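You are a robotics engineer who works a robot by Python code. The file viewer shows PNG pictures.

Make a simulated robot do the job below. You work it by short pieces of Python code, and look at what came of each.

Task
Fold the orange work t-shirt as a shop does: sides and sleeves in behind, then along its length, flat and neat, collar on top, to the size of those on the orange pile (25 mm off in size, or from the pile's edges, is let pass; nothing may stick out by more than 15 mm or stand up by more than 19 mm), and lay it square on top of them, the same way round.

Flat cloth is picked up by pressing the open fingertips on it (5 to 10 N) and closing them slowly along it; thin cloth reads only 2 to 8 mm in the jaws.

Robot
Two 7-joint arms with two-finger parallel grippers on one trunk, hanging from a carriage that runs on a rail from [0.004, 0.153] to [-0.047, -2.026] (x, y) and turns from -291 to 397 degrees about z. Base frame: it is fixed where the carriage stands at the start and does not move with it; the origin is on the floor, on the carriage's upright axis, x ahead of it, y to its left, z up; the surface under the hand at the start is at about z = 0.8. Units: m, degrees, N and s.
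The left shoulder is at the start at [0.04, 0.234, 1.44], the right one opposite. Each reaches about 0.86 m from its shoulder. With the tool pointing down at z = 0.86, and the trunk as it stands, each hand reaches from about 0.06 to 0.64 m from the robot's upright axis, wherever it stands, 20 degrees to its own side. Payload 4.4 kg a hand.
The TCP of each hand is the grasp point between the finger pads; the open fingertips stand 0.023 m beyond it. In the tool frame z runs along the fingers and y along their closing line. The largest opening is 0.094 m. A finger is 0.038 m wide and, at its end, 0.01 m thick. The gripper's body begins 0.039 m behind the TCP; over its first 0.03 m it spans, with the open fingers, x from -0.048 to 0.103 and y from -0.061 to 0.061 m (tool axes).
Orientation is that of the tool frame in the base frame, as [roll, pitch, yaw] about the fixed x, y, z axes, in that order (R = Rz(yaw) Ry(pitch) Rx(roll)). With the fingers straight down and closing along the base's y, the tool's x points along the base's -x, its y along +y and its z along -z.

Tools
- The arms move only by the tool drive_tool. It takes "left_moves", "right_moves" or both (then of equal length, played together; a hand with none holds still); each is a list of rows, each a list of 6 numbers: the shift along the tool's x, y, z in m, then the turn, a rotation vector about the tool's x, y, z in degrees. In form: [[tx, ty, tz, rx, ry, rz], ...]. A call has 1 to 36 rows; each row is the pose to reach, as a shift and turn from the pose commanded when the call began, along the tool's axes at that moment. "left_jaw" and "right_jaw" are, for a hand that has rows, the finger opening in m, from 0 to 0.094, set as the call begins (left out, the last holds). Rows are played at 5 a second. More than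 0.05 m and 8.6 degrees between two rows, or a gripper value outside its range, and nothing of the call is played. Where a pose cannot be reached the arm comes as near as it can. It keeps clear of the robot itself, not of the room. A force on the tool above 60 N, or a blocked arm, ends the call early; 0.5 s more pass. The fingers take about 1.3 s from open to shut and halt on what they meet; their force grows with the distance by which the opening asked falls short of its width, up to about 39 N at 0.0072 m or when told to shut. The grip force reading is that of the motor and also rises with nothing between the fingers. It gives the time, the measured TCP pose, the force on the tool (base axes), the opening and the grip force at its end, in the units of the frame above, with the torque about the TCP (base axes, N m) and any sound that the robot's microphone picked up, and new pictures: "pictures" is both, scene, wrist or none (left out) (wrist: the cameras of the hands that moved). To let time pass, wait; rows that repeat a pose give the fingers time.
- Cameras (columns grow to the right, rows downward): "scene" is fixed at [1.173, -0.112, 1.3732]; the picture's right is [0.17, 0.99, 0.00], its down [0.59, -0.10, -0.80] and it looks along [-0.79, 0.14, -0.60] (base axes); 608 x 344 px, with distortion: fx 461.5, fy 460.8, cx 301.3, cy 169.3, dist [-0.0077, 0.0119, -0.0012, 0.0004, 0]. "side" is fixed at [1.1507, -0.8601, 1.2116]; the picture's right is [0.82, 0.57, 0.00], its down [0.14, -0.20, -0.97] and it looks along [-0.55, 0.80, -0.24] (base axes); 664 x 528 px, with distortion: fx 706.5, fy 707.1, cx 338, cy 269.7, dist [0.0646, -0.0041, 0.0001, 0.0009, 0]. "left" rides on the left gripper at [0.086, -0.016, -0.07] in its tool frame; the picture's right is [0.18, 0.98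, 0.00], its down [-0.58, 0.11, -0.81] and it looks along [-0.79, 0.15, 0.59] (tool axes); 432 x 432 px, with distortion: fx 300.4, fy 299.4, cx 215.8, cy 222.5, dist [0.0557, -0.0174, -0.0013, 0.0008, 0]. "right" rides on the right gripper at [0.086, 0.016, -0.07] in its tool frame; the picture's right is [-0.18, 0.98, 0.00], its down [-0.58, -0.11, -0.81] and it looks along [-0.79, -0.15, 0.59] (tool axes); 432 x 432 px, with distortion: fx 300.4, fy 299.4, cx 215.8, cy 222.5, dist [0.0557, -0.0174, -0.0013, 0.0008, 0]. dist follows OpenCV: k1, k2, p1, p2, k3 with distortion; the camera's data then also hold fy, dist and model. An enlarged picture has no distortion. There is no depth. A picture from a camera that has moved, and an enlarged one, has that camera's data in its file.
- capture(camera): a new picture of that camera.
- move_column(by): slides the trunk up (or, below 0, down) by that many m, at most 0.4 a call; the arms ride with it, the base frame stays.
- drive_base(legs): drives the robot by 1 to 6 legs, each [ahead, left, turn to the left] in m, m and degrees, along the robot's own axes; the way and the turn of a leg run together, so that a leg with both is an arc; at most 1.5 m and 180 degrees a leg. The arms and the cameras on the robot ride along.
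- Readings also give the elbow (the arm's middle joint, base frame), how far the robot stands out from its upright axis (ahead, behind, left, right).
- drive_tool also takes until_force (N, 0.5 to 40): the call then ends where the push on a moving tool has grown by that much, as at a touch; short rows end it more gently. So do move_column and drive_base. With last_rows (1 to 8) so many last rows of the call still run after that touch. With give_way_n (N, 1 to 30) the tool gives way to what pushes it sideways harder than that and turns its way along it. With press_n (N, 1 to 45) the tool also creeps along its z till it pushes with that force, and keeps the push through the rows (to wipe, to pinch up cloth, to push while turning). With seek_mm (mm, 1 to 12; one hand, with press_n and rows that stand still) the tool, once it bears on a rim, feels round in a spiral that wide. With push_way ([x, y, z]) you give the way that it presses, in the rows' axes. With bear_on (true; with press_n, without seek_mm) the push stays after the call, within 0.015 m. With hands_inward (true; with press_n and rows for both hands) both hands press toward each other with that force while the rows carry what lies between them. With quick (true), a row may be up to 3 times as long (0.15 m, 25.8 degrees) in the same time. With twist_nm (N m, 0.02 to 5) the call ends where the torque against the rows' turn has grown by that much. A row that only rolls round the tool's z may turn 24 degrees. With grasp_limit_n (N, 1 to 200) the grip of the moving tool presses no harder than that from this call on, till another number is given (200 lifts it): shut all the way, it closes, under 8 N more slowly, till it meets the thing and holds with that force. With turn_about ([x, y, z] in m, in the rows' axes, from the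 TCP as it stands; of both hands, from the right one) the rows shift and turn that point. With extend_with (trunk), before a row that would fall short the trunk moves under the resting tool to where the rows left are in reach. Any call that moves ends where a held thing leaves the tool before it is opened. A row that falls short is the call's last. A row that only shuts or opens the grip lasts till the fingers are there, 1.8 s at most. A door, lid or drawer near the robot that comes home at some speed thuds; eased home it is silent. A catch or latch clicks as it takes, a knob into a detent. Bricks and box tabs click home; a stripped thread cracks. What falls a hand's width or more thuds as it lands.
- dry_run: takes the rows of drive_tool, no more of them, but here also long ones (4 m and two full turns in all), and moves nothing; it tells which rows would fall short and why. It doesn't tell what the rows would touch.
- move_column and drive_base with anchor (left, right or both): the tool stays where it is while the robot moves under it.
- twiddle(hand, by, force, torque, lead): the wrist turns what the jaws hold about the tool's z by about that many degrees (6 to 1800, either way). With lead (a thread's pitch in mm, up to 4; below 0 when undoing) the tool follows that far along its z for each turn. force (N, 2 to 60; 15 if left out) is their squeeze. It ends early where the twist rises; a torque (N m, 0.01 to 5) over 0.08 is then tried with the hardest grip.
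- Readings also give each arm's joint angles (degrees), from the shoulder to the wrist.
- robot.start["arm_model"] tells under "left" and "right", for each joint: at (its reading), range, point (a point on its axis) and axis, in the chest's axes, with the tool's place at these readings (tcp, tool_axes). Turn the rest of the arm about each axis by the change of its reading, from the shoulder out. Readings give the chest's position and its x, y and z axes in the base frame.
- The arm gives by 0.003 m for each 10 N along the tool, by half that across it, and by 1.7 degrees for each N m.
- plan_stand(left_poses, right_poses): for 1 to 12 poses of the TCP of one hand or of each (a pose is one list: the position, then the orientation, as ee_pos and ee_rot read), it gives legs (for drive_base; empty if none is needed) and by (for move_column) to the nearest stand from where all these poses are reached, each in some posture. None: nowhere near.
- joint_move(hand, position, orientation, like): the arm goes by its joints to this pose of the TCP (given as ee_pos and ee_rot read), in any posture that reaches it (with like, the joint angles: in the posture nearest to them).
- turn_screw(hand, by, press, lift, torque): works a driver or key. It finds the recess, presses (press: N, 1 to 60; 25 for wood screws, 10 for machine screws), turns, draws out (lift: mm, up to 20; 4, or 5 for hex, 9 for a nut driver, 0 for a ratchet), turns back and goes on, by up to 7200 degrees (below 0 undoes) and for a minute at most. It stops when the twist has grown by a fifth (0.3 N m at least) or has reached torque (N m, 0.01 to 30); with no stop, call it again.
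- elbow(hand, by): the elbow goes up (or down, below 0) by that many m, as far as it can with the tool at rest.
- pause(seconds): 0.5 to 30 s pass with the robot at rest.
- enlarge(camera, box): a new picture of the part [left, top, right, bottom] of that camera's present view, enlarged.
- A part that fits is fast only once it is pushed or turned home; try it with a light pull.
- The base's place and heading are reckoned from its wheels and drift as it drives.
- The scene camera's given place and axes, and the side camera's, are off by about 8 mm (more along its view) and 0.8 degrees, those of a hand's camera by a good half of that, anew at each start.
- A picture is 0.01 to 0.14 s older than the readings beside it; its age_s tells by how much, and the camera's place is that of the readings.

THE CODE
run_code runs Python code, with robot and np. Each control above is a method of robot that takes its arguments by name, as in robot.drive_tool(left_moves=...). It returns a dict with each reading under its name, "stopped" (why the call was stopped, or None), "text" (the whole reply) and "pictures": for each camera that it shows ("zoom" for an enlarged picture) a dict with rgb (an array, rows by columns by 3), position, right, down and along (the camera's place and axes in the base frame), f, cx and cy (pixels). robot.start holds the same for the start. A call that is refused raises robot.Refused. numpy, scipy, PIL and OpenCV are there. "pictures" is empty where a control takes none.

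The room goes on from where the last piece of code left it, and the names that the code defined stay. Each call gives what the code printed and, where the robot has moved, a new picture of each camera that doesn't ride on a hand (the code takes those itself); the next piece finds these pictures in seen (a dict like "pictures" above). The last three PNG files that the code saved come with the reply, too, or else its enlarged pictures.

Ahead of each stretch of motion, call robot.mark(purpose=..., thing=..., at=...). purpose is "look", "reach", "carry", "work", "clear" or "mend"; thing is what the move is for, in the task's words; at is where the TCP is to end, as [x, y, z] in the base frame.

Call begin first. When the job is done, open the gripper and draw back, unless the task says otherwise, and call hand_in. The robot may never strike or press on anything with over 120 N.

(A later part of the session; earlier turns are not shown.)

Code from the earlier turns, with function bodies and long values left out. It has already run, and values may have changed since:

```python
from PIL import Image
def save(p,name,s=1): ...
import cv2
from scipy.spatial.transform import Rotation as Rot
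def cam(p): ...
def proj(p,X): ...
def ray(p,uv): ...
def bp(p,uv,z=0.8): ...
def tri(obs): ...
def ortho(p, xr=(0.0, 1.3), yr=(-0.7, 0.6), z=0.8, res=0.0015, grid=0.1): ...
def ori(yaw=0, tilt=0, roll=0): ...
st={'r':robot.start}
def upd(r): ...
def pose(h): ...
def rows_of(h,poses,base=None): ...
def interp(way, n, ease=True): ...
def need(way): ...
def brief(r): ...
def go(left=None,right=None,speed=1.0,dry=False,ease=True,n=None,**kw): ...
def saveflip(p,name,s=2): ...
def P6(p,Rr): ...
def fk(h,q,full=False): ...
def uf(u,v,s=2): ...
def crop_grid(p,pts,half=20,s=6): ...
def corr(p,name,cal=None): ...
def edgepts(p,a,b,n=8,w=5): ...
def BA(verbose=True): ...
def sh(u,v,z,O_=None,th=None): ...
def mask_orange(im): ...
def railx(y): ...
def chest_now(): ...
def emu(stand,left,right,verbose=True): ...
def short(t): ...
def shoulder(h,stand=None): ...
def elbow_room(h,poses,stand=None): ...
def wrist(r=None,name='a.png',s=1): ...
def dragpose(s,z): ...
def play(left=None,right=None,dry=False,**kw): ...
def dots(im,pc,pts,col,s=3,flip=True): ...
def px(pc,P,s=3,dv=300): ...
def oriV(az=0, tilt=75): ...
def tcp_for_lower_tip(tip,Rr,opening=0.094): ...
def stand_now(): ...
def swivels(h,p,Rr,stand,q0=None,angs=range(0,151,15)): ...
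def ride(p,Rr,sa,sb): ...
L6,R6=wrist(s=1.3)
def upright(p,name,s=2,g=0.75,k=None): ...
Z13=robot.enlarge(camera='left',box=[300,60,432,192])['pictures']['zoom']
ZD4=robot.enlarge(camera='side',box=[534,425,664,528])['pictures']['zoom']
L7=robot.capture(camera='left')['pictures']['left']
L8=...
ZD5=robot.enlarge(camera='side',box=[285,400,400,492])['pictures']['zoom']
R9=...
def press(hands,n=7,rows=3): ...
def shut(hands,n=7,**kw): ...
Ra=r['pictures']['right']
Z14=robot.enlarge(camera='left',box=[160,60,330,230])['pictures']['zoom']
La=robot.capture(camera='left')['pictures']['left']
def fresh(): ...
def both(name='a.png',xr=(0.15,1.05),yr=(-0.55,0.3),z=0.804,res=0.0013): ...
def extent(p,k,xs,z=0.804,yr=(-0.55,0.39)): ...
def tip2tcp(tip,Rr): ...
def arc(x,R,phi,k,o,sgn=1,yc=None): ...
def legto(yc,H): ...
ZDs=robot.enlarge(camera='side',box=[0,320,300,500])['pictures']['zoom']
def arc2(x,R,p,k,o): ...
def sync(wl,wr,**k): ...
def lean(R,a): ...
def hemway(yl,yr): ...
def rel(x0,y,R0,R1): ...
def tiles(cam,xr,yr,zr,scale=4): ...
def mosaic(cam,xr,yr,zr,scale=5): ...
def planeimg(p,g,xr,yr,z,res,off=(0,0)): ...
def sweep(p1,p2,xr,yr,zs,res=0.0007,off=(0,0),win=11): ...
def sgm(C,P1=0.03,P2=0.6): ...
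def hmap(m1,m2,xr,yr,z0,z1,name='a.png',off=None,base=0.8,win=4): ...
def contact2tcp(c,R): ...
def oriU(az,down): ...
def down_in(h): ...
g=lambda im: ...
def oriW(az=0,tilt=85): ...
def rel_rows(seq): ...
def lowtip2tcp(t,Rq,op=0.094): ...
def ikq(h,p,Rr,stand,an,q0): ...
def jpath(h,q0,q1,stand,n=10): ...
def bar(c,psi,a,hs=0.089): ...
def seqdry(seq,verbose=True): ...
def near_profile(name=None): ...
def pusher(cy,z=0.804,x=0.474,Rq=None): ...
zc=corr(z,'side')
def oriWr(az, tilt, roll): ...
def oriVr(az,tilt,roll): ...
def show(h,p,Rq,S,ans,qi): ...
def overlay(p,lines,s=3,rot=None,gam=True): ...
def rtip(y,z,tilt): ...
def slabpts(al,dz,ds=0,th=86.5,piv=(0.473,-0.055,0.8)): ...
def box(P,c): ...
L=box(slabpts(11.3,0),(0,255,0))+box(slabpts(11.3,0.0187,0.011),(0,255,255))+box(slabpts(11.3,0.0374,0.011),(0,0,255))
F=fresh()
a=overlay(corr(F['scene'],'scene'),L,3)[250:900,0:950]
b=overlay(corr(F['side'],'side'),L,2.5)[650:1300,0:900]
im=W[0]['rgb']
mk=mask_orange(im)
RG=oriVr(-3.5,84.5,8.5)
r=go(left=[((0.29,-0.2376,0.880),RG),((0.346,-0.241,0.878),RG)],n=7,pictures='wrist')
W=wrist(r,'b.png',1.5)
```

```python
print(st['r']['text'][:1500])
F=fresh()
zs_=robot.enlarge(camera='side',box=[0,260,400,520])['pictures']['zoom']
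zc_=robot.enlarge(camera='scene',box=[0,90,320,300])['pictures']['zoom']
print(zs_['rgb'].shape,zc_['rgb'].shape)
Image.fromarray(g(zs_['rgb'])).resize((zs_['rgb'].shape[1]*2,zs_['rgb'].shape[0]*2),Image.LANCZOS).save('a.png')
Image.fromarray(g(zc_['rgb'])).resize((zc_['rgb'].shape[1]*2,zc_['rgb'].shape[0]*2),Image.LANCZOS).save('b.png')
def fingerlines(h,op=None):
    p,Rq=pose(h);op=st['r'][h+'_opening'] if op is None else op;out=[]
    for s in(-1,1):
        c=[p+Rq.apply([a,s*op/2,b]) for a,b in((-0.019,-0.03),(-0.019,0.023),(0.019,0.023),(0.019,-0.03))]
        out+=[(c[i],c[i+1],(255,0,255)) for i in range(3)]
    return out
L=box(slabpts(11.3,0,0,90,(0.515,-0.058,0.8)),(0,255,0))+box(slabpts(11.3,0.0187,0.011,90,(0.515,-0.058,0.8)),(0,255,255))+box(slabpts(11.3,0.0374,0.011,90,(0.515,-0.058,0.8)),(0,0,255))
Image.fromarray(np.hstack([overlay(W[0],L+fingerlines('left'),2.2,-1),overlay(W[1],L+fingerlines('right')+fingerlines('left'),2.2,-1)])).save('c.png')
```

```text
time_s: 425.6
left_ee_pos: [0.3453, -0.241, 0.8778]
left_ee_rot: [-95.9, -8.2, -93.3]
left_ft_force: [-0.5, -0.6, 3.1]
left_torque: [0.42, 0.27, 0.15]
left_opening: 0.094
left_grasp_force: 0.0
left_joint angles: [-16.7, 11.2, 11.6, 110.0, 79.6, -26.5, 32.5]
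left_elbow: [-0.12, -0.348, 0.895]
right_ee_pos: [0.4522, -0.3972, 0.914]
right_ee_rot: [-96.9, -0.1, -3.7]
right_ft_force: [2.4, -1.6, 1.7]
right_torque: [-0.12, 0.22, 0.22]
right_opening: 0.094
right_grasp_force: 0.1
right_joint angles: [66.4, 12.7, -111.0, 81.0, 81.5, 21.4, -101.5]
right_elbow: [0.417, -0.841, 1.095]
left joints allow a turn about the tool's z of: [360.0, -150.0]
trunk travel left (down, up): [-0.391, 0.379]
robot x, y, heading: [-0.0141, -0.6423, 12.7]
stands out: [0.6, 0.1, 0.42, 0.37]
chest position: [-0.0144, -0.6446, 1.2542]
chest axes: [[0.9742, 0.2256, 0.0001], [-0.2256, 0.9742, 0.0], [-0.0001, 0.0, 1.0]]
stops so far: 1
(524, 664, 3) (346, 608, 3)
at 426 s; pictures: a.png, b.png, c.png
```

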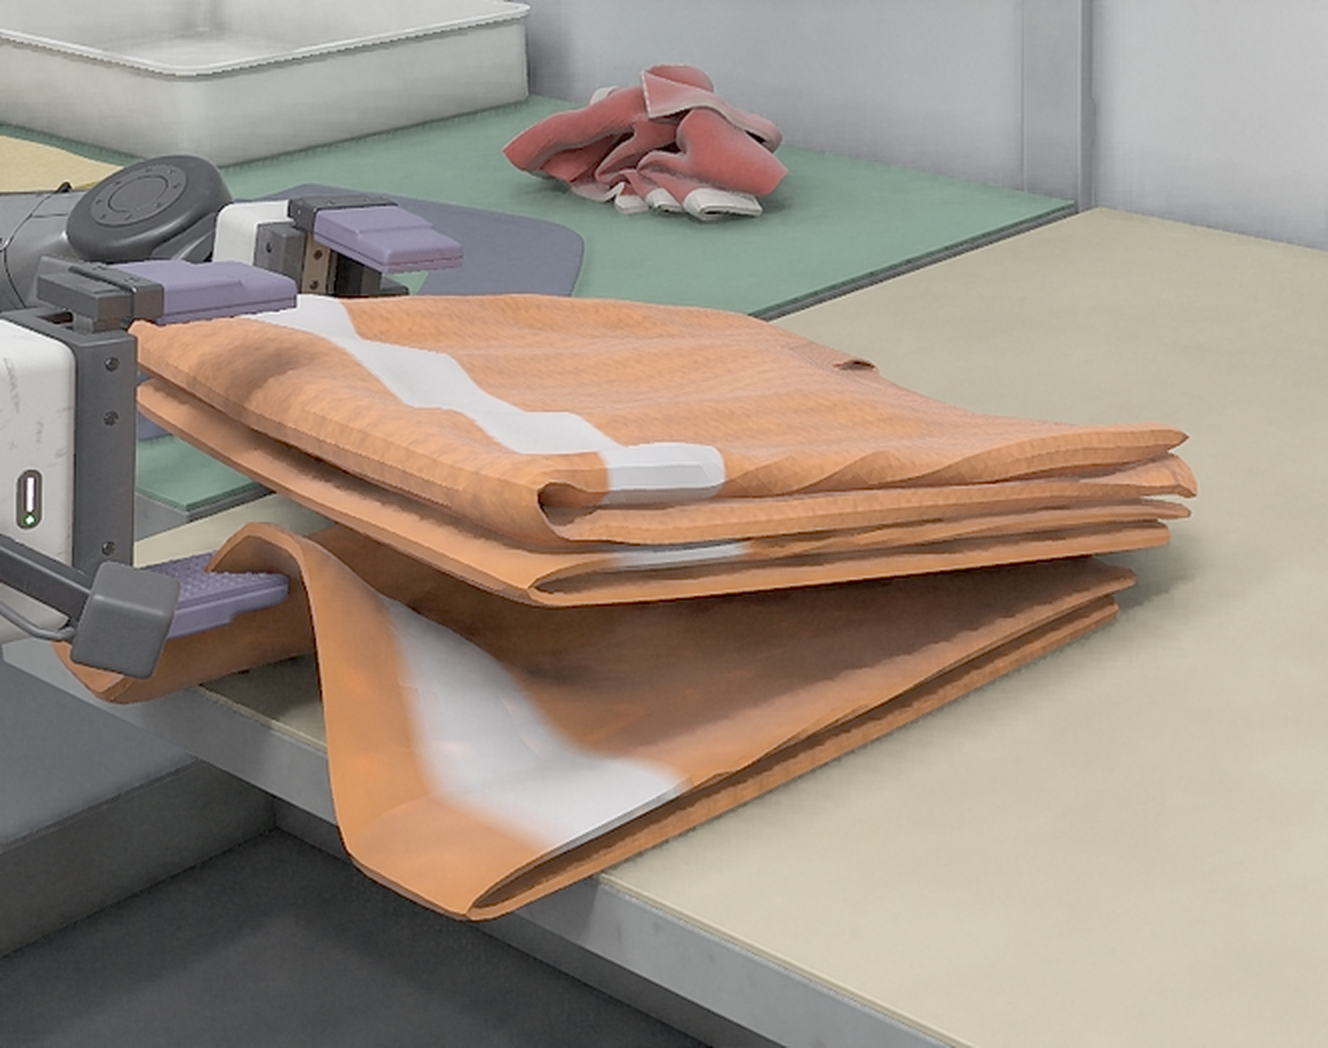

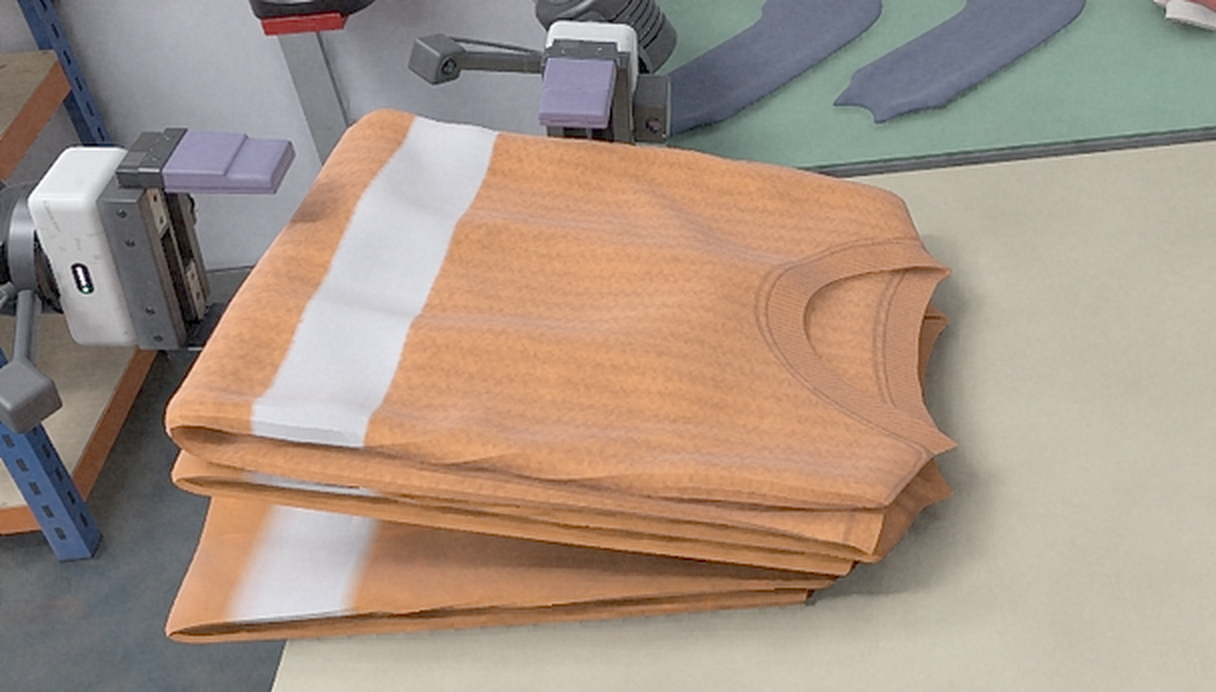

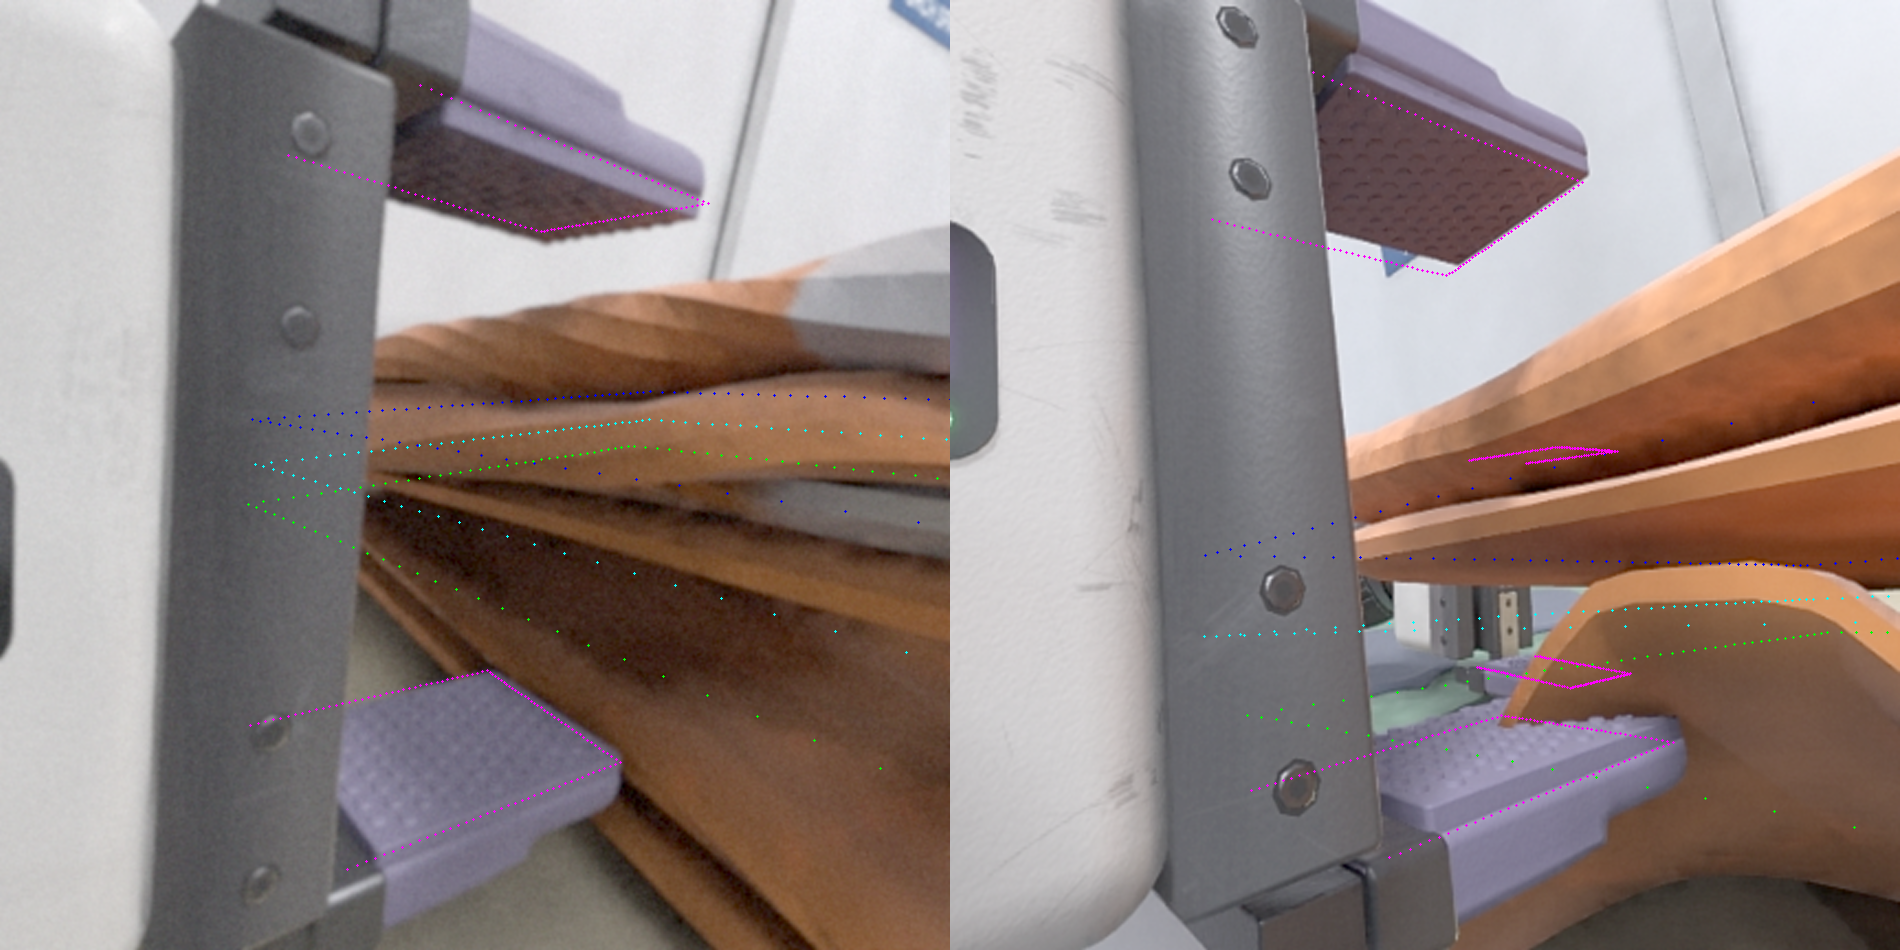

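```python
zs2=corr(zs_,'side');zc2=corr(zc_,'scene')
def T2(a,b):
    X,e=tri([(zs2,np.array(a)/2-0.25),(zc2,np.array(b)/2-0.25)]);return X.round(4),np.abs(e).max()
print('M fold-far',T2((472,917),(168,634)))
print('T fold-far',T2((530,592),(174,476)))
print('shirt fold-far',T2((540,500),(168,425)))
print('T shoulder-far top',T2((1190,510),(878,556)))
print('T shoulder-far low',T2((1168,540),(850,570)))
print('shirt shoulder-far',T2((1188,437),(888,503)))
print('M shoulder-far low',T2((1117,612),(812,598)))
def onplane(p,uv,ax,val):
    c,v=ray(p,np.array(uv,float).reshape(-1,2));return c+v*((val-c[ax])/v[:,ax])[:,None]
for yy in(-0.415,-0.40):
    P=onplane(zs2,np.array([(472,917),(355,860),(335,780),(318,620),(295,545),(255,528),(220,555),(130,690),(100,700),(58,655)])/2,1,yy);print(P.round(3),np.linalg.norm(np.diff(P,axis=0),axis=1).cumsum().round(3))
# left camera: picture was rotated clockwise and scaled 2.2
unrot=lambda X,Y,s:((Y+0.5)/s-0.5,431-((X+0.5)/s-0.5))
for nm,pts in(('M bottom',[(362,580),(470,680),(600,835),(720,945)]),('M top?',[(365,545),(500,665),(640,790),(800,945)]),('T bottom',[(400,492),(600,550),(800,600),(945,637)])):
    print(nm,onplane(W[0],[unrot(a,b,2.2) for a,b in pts],0,0.368).round(3).tolist())
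```

```text
M fold-far (array([ 0.6203, -0.4353,  0.8095]), np.float64(1.4))
T fold-far (array([ 0.6165, -0.4026,  0.904 ]), np.float64(1.8))
shirt fold-far (array([ 0.6155, -0.396 ,  0.9322]), np.float64(2.3))
T shoulder-far top (array([ 0.6622, -0.0959,  0.8383]), np.float64(0.3))
T shoulder-far low (array([ 0.6606, -0.1098,  0.8297]), np.float64(0.4))
shirt shoulder-far (array([ 0.656 , -0.0886,  0.8662]), np.float64(0.2))
M shoulder-far low (array([ 0.6499, -0.1299,  0.8027]), np.float64(0.1))
[[ 0.596 -0.415  0.79 ]
 [ 0.538 -0.415  0.79 ]
 [ 0.531 -0.415  0.817]
 [ 0.528 -0.415  0.874]
 [ 0.519 -0.415  0.898]
 [ 0.499 -0.415  0.899]
 [ 0.478 -0.415  0.884]
 [ 0.416 -0.415  0.817]
 [ 0.396 -0.415  0.807]
 [ 0.372 -0.415  0.818]] [0.058 0.086 0.143 0.169 0.19  0.215 0.307 0.329 0.356]
[[ 0.577 -0.4    0.775]
 [ 0.518 -0.4    0.776]
 [ 0.51  -0.4    0.804]
 [ 0.507 -0.4    0.863]
 [ 0.498 -0.4    0.888]
 [ 0.477 -0.4    0.889]
 [ 0.455 -0.4    0.873]
 [ 0.391 -0.4    0.803]
 [ 0.371 -0.4    0.793]
 [ 0.345 -0.4    0.805]] [0.06  0.089 0.148 0.174 0.196 0.222 0.317 0.34  0.368]
M bottom [[0.368, -0.17, 0.819], [0.368, -0.221, 0.817], [0.368, -0.263, 0.808], [0.368, -0.289, 0.808]]
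M top? [[0.368, -0.17, 0.83], [0.368, -0.23, 0.826], [0.368, -0.269, 0.824], [0.368, -0.299, 0.82]]
T bottom [[0.368, -0.185, 0.852], [0.368, -0.251, 0.864], [0.368, -0.286, 0.872], [0.368, -0.302, 0.875]]
at 426 s; pictures: none, as the robot has not moved
```

```python
sc,sd=corr(F['scene'],'scene'),corr(F['side'],'side')
def T3(a,b):
    X,e=tri([(sc,np.array([(a[0]+.5)/3-.5,(a[1]+250.5)/3-.5])),(sd,np.array([(b[0]-950+.5)/2.5-.5,(b[1]+650.5)/2.5-.5]))]);return X.round(4),np.abs(e).max()
print('before push: T fold-far',T3((135,412),(1293,337)))
print('T shoulder-far top',T3((764,449),(1768,266)))
print('T shoulder-far low',T3((740,468),(1753,288)))
print('M fold-far',T3((191,555),(1305,567)))
print('M shoulder-far low',T3((742,495),(1738,337)))
print('shirt shoulder-far',T3((766,403),(1764,211)))
zl=robot.enlarge(camera='right',box=[130,60,330,300])['pictures']['zoom']
Image.fromarray(overlay(zl,fingerlines('right'),2.5,-1)).save('a.png')
zl2=robot.enlarge(camera='left',box=[180,0,432,290])['pictures']['zoom']
Image.fromarray(overlay(zl2,[],2.5,-1)).save('b.png')
```

```text
before push: T fold-far (array([ 0.5869, -0.4085,  0.9071]), np.float64(0.9))
T shoulder-far top (array([ 0.6082, -0.0964,  0.8431]), np.float64(0.8))
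T shoulder-far low (array([ 0.6092, -0.1108,  0.834 ]), np.float64(0.1))
M fold-far (array([ 0.5903, -0.4121,  0.8047]), np.float64(1.2))
M shoulder-far low (array([ 0.5992, -0.1116,  0.8026]), np.float64(0.2))
shirt shoulder-far (array([ 0.6033, -0.0927,  0.8731]), np.float64(0.4))
at 426 s; pictures: a.png, b.png
```

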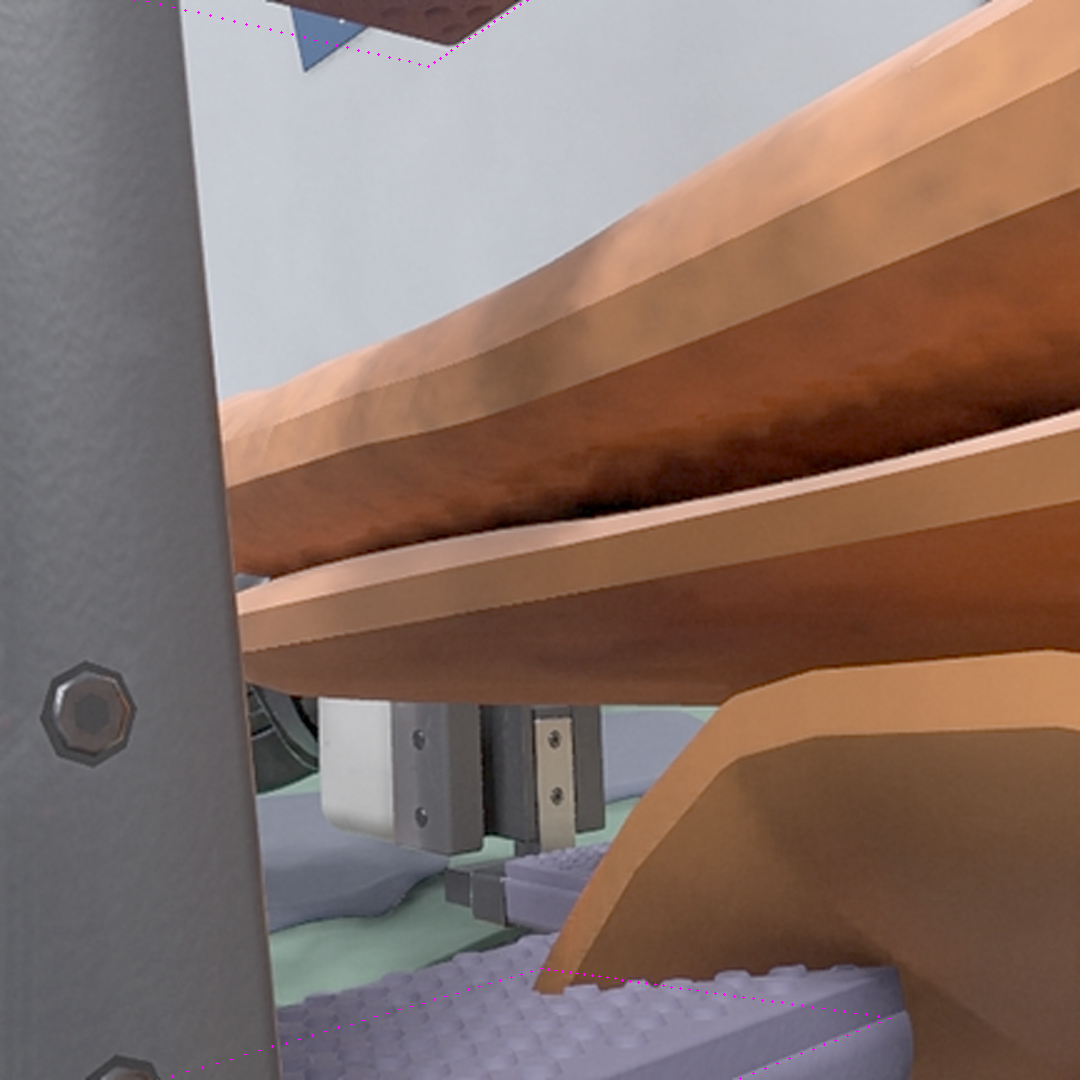

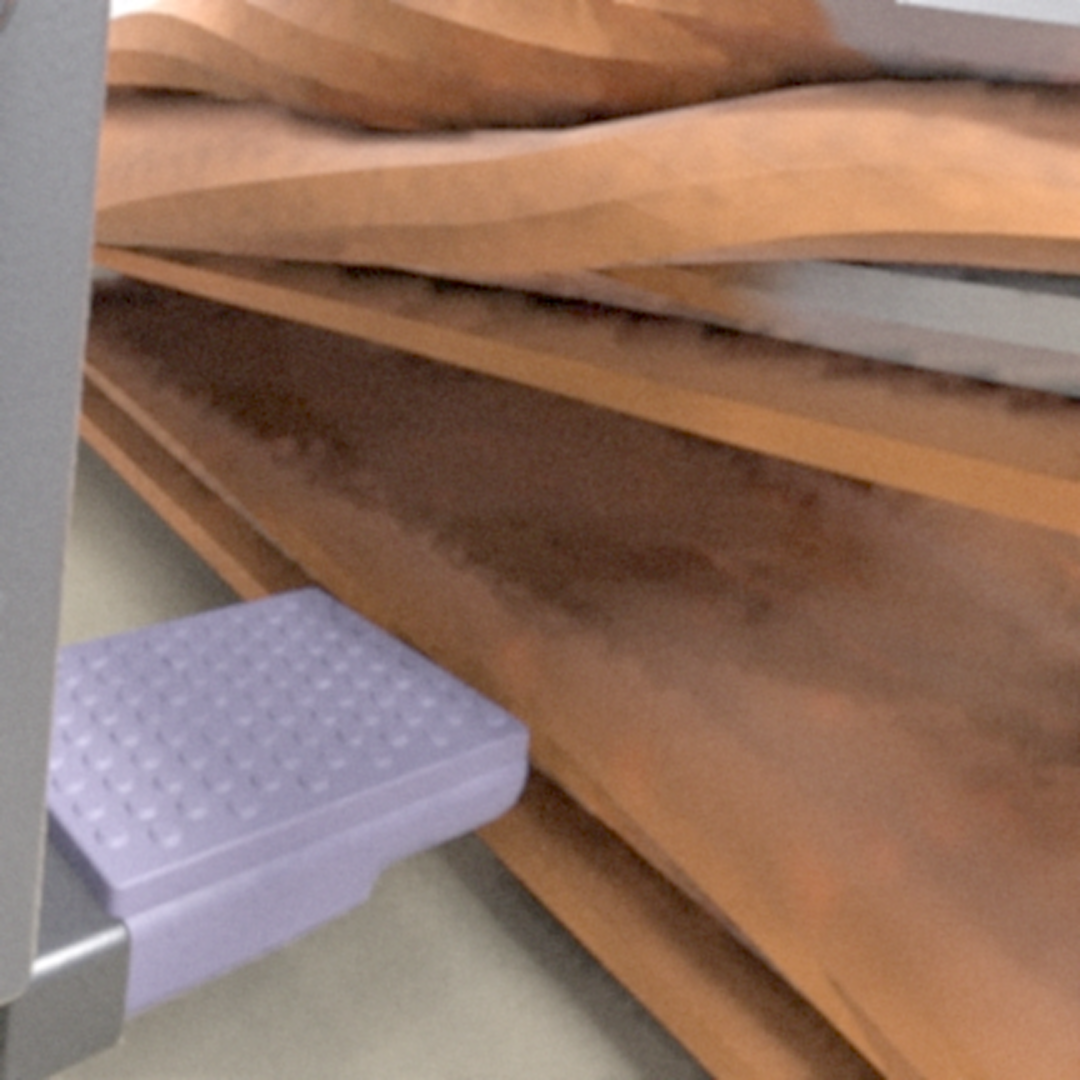

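```python
import os,glob
def haspic(v,d=0):
    if isinstance(v,dict):
        if 'rgb' in v and hasattr(v['rgb'],'shape'): return [v]
        if d<3: return sum([haspic(x,d+1) for x in v.values()],[])
    if isinstance(v,(list,tuple)) and d<3 and len(v)<50: return sum([haspic(x,d+1) for x in v],[])
    return []
for k,v in list(globals().items()):
    try:
        P_=haspic(v)
    except Exception: continue
    if P_: print(k,len(P_),[(p['rgb'].shape[:2],np.round(p['position'],2).tolist()) for p in P_[:2]])
print(os.getcwd(),[(f,os.path.getmtime(f)) for f in glob.glob('*')][:60])
```

```text
seen 2 [((344, 608), [1.17, -0.11, 1.37]), ((528, 664), [1.15, -0.86, 1.21])]
D0 1 [((528, 664), [1.15, -0.86, 1.21])]
L0 1 [((432, 432), [0.42, 0.24, 1.12])]
z 1 [((346, 608), [1.17, -0.11, 1.37])]
st 1 [((432, 432), [0.27, -0.32, 0.91])]
r 1 [((432, 432), [0.27, -0.32, 0.91])]
L1 1 [((432, 432), [0.5, 0.2, 1.21])]
Z1 1 [((432, 432), [0.5, 0.2, 1.21])]
Z2 1 [((432, 432), [0.5, 0.2, 1.21])]
R2 1 [((432, 432), [0.6, -0.23, 1.29])]
Z3 1 [((432, 432), [0.6, -0.23, 1.29])]
Z4 1 [((432, 432), [0.6, -0.23, 1.29])]
Z5 1 [((432, 432), [0.6, -0.23, 1.29])]
Z6 1 [((432, 432), [0.6, -0.23, 1.29])]
PF 18 [((432, 432), [0.5, 0.2, 1.21]), ((432, 432), [0.6, -0.23, 1.29])]
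D1 1 [((528, 664), [1.15, -0.86, 1.21])]
EDG 9 [((344, 608), [1.17, -0.11, 1.37]), ((528, 664), [1.15, -0.86, 1.21])]
Z6c 1 [((432, 432), [0.6, -0.23, 1.29])]
Sc 1 [((344, 608), [1.17, -0.11, 1.37])]
L3 1 [((432, 432), [0.45, 0.02, 0.94])]
R3 1 [((432, 432), [0.53, -0.34, 0.93])]
Z7 1 [((432, 432), [0.5, -0.05, 1.2])]
L4 1 [((432, 432), [0.45, 0.02, 0.9])]
R4 1 [((432, 432), [0.54, -0.33, 0.89])]
W 2 [((432, 432), [0.27, -0.32, 0.91]), ((432, 432), [0.53, -0.48, 0.9])]
ZD 1 [((524, 664), [1.15, -0.86, 1.21])]
R5 1 [((432, 432), [0.37, -0.27, 0.91])]
Z8 1 [((432, 432), [0.37, -0.27, 0.9])]
Z9 1 [((432, 432), [0.37, -0.27, 0.9])]
Z9c 1 [((432, 432), [0.37, -0.27, 0.91])]
Z10 1 [((432, 432), [0.37, -0.27, 0.9])]
Z11 1 [((432, 432), [0.37, -0.27, 0.9])]
Z 1 [((432, 432), [0.37, -0.27, 0.9])]
ZD2 1 [((524, 664), [1.15, -0.86, 1.21])]
ZD3 1 [((524, 664), [1.15, -0.86, 1.21])]
Zc 1 [((524, 664), [1.15, -0.86, 1.21])]
pL 1 [((432, 432), [0.18, -0.31, 0.95])]
L6 1 [((432, 432), [0.9, -0.22, 0.97])]
R6 1 [((432, 432), [0.44, -0.29, 0.91])]
Z12 1 [((432, 432), [0.9, -0.22, 0.97])]
L7 1 [((432, 432), [0.94, -0.22, 0.92])]
Z13 1 [((432, 432), [0.94, -0.22, 0.92])]
ZD4 1 [((524, 664), [1.15, -0.86, 1.21])]
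L8 1 [((432, 432), [0.66, -0.27, 1.0])]
ZD5 1 [((524, 664), [1.15, -0.86, 1.21])]
La 1 [((432, 432), [0.76, -0.35, 0.9])]
R9 1 [((432, 432), [0.32, -0.34, 0.94])]
Ra 1 [((432, 432), [0.32, -0.35, 0.89])]
Z14 1 [((432, 432), [0.74, -0.33, 0.94])]
F 2 [((344, 608), [1.17, -0.11, 1.37]), ((528, 664), [1.15, -0.86, 1.21])]
zc 1 [((524, 664), [1.15, -0.86, 1.21])]
ZS 1 [((346, 608), [1.17, -0.11, 1.37])]
ZDs 1 [((524, 664), [1.15, -0.86, 1.21])]
Lb 1 [((432, 432), [0.32, 0.11, 0.9])]
Rb 1 [((432, 432), [0.78, 0.03, 0.89])]
ZDa 1 [((524, 664), [1.15, -0.86, 1.21])]
ZDb 1 [((524, 664), [1.15, -0.86, 1.21])]
Rc_ 1 [((432, 432), [0.71, -0.27, 0.99])]
Lc_ 1 [((432, 432), [0.32, -0.19, 0.99])]
ZDc 1 [((524, 664), [1.15, -0.86, 1.21])]
Zr_ 1 [((432, 432), [0.71, -0.27, 0.99])]
Zp 1 [((432, 432), [0.71, -0.27, 0.99])]
pR 1 [((432, 432), [0.53, -0.55, 0.83])]
ims 2 [((432, 432), [0.3, -0.13, 1.05]), ((432, 432), [0.64, -0.14, 1.04])]
pc 1 [((344, 608), [1.17, -0.11, 1.38])]
sc 1 [((344, 608), [1.17, -0.11, 1.38])]
sd 1 [((528, 664), [1.15, -0.86, 1.21])]
b1 1 [((344, 608), [1.17, -0.11, 1.38])]
T1 6 [((346, 608), [1.17, -0.11, 1.37]), ((346, 608), [1.17, -0.11, 1.37])]
m1 1 [((916, 1407), [1.17, -0.11, 1.38])]
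m2 1 [((907, 1444), [1.15, -0.86, 1.21])]
zs_ 1 [((524, 664), [1.15, -0.86, 1.21])]
pw 1 [((432, 432), [0.99, 0.0, 0.9])]
PW1 1 [((432, 432), [0.99, -0.13, 1.28])]
PW2 1 [((432, 432), [1.04, -0.12, 1.0])]
zc_ 1 [((346, 608), [1.17, -0.11, 1.37])]
zs2 1 [((524, 664), [1.15, -0.86, 1.21])]
zc2 1 [((346, 608), [1.17, -0.11, 1.38])]
zl 1 [((432, 432), [0.53, -0.48, 0.9])]
zl2 1 [((432, 432), [0.27, -0.32, 0.91])]
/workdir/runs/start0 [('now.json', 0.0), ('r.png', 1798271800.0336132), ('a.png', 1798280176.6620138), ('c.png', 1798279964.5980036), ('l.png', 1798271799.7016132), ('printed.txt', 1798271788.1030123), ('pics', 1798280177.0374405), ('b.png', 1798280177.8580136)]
at 426 s; pictures: none, as the robot has not moved
```

```python
ims_=[ZD4,ZD5,zc,ZDs]
Image.fromarray(np.vstack([np.hstack([g(ZD4['rgb']),g(ZD5['rgb'])]),np.hstack([g(zc['rgb']),g(ZDs['rgb'])])])).save('a.png')
Image.fromarray(np.vstack([np.hstack([overlay(p,[],1,1) for p in(L6,L7,Z13,L8)]),np.hstack([overlay(p,[],1,1) for p in(La,Z14,R9,Ra)])])).save('b.png')
fs=sorted(glob.glob('pics/*'),key=os.path.getmtime);print(len(fs),[os.path.basename(f) for f in fs[:12]],[os.path.basename(f) for f in fs[-6:]])
```

```text
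1188 ['424_side.png', '001_scene.png', '090_scene.png', '257_scene.png', '482_scene.json', '176_zoom.json', '321_scene.png', '477_zoom.json', '090_side.json', '513_scene.png', '336_scene.png', '493_left.png'] ['012_scene.json', '664_side.png', '640_zoom.png', '542_zoom.png', '620_scene.png', '564_zoom.json']
at 426 s; pictures: a.png, b.png
```

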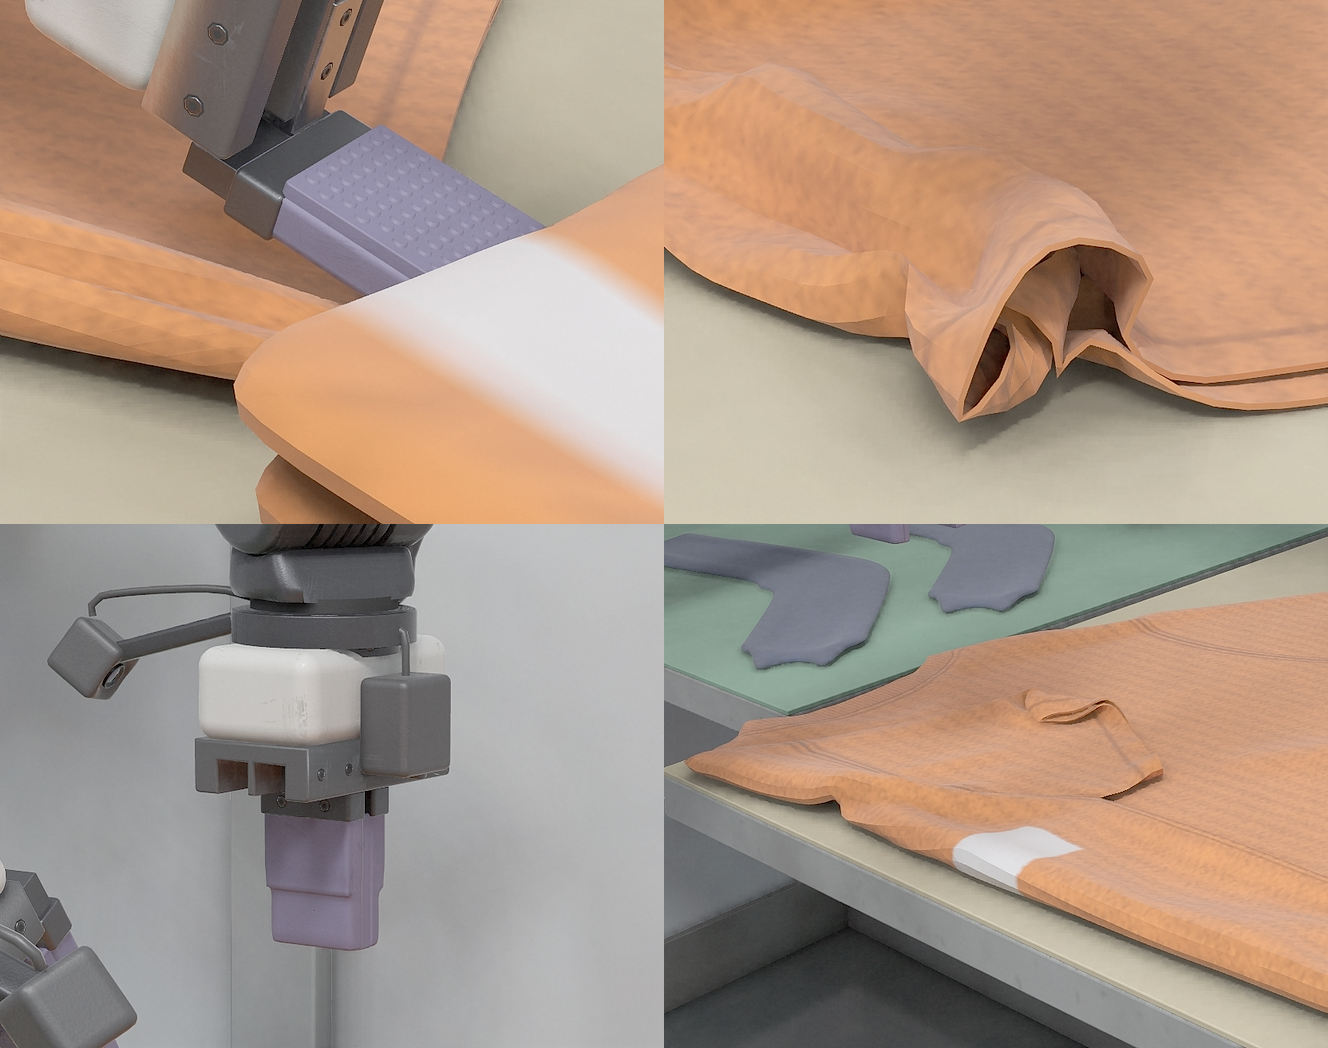

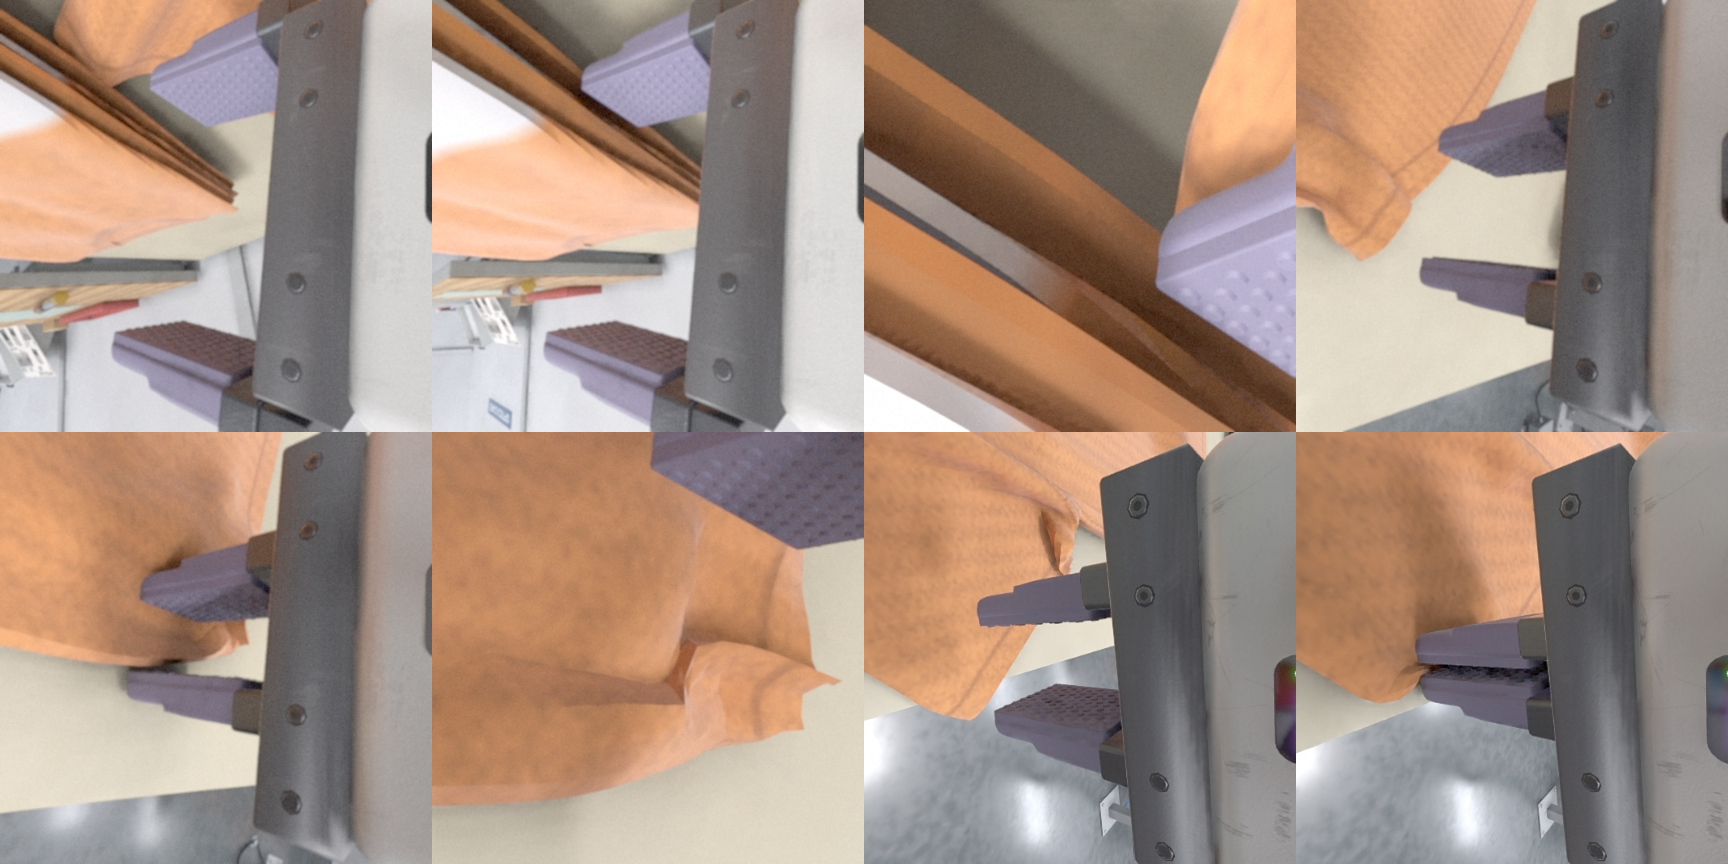

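```python
import re
sides=sorted(glob.glob('pics/*_side.png'));print(len(sides),sides[0],sides[-1])
def sheet(fs,name,w=220,cols=8):
    T_=[]
    for f in fs:
        im=Image.open(f).convert('RGB');h=int(w*im.height/im.width);a=g(np.array(im.resize((w,h),Image.LANCZOS))).copy();cv2.putText(a,os.path.basename(f)[:3],(3,14),0,0.5,(255,0,0),2);T_.append(a)
    while len(T_)%cols:T_.append(np.zeros_like(T_[0]))
    Image.fromarray(np.vstack([np.hstack(T_[i:i+cols]) for i in range(0,len(T_),cols)])).save(name)
sheet(sides[-64:],'a.png')
```

```text
139 pics/000_side.png pics/664_side.png
at 426 s; pictures: a.png
```

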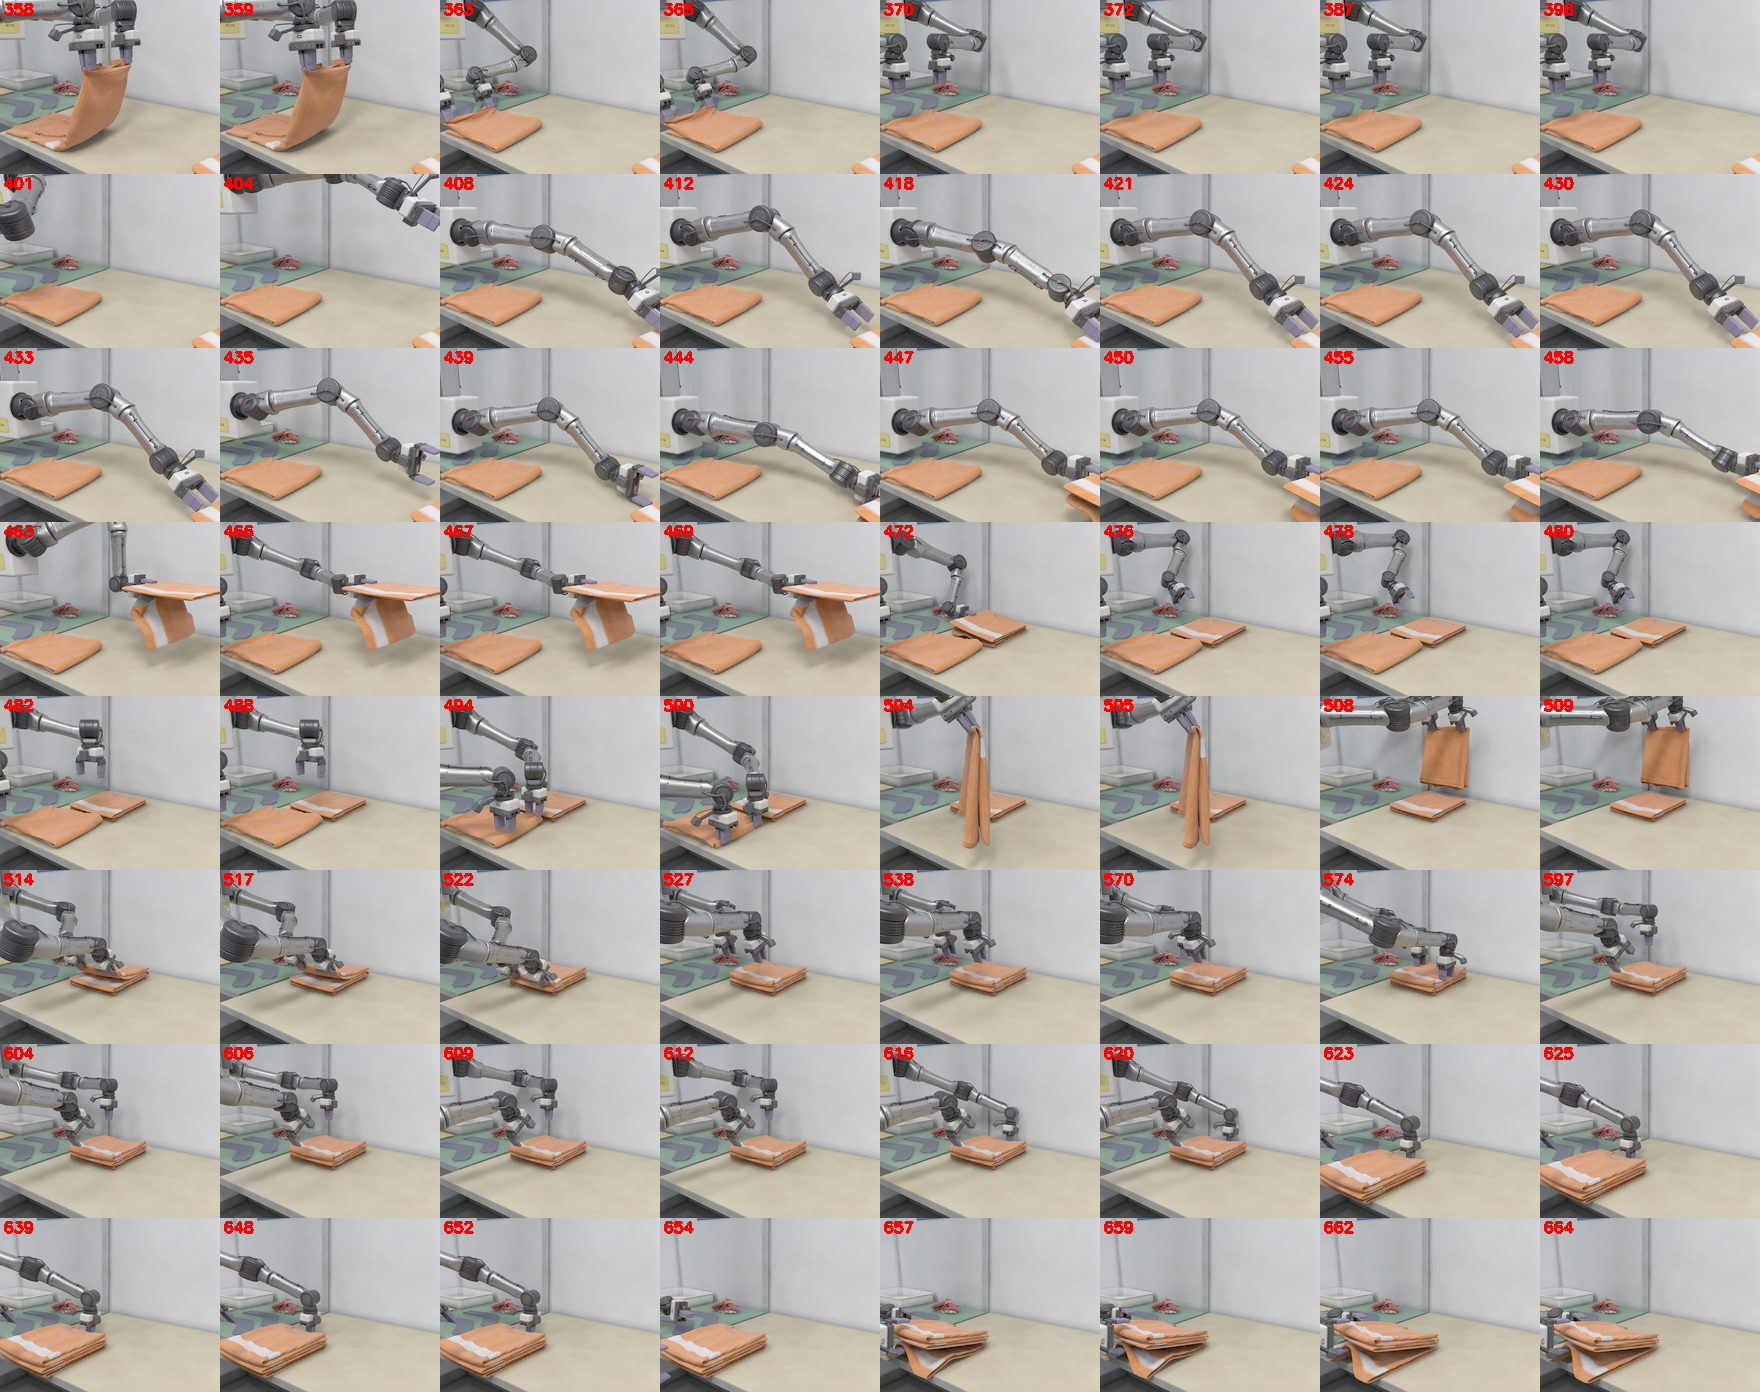

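```python
def grab(n):
    return g(np.array(Image.open(glob.glob('pics/%03d_*.png'%n)[0]).convert('RGB')))
print([os.path.basename(f) for f in sorted(glob.glob('pics/4[4-7]*.png'))])
Image.fromarray(np.vstack([np.hstack([grab(n) for n in(447,458,463)]),np.hstack([grab(n) for n in(466,472,476)])])).save('a.png')
scs=[f for f in sorted(glob.glob('pics/4[4-7]*_scene.png')) if int(os.path.basename(f)[:3])>=460]
sheet(scs,'b.png',608,3)
oth=[f for f in sorted(glob.glob('pics/4[4-7]*.png')) if 'scene' not in f and 'side' not in f and int(os.path.basename(f)[:3])>=442]
T_=[]
for f in oth:
    a=g(np.array(Image.open(f).convert('RGB').resize((380,380)))).copy();cv2.putText(a,os.path.basename(f),(3,14),0,0.5,(255,0,0),2);T_.append(a)
while len(T_)%5:T_.append(np.zeros_like(T_[0]))
Image.fromarray(np.vstack([np.hstack(T_[i:i+5]) for i in range(0,len(T_),5)])).save('c.png')
```

```text
['441_left.png', '442_left.png', '443_zoom.png', '444_scene.png', '444_side.png', '445_left.png', '446_zoom.png', '447_scene.png', '447_side.png', '448_zoom.png', '449_left.png', '450_side.png', '452_left.png', '453_zoom.png', '454_right.png', '455_scene.png', '455_side.png', '456_left.png', '457_zoom.png', '458_scene.png', '458_side.png', '460_left.png', '462_left.png', '463_scene.png', '463_side.png', '464_scene.png', '465_scene.png', '466_side.png', '467_scene.png', '467_side.png', '469_scene.png', '469_side.png', '470_left.png', '471_zoom.png', '472_scene.png', '472_side.png', '475_scene.png', '476_side.png', '477_zoom.png', '478_scene.png', '478_side.png']
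Traceback (most recent call last):
  File "code166", line 4, in <module>
    Image.fromarray(np.vstack([np.hstack([grab(n) for n in(447,458,463)]),np.hstack([grab(n) for n in(466,472,476)])])).save('a.png')
                               ~~~~~~~~~^^^^^^^^^^^^^^^^^^^^^^^^^^^^^^^^^
ValueError: all the input array dimensions except for the concatenation axis must match exactly, but along dimension 0, the array at index 0 has size 344 and the array at index 1 has size 528
at 426 s; pictures: none, as the robot has not moved
```

```python
def grab(n,c='side'):
    return g(np.array(Image.open('pics/%03d_%s.png'%(n,c)).convert('RGB')))
Image.fromarray(np.vstack([np.hstack([grab(n) for n in(447,458,463)]),np.hstack([grab(n) for n in(466,472,476)])])).save('a.png')
scs=['pics/%d_scene.png'%n for n in(463,464,467,469,472,475)]
sheet(scs,'b.png',608,3)
oth=[f for f in sorted(glob.glob('pics/4[4-7]*.png')) if 'scene' not in f and 'side' not in f and int(os.path.basename(f)[:3])>=442]
T_=[]
for f in oth:
    a=g(np.array(Image.open(f).convert('RGB').resize((380,380)))).copy();cv2.putText(a,os.path.basename(f),(3,14),0,0.5,(255,0,0),2);T_.append(a)
while len(T_)%5:T_.append(np.zeros_like(T_[0]))
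Image.fromarray(np.vstack([np.hstack(T_[i:i+5]) for i in range(0,len(T_),5)])).save('c.png')
```

```text
at 426 s; pictures: a.png, b.png, c.png
```

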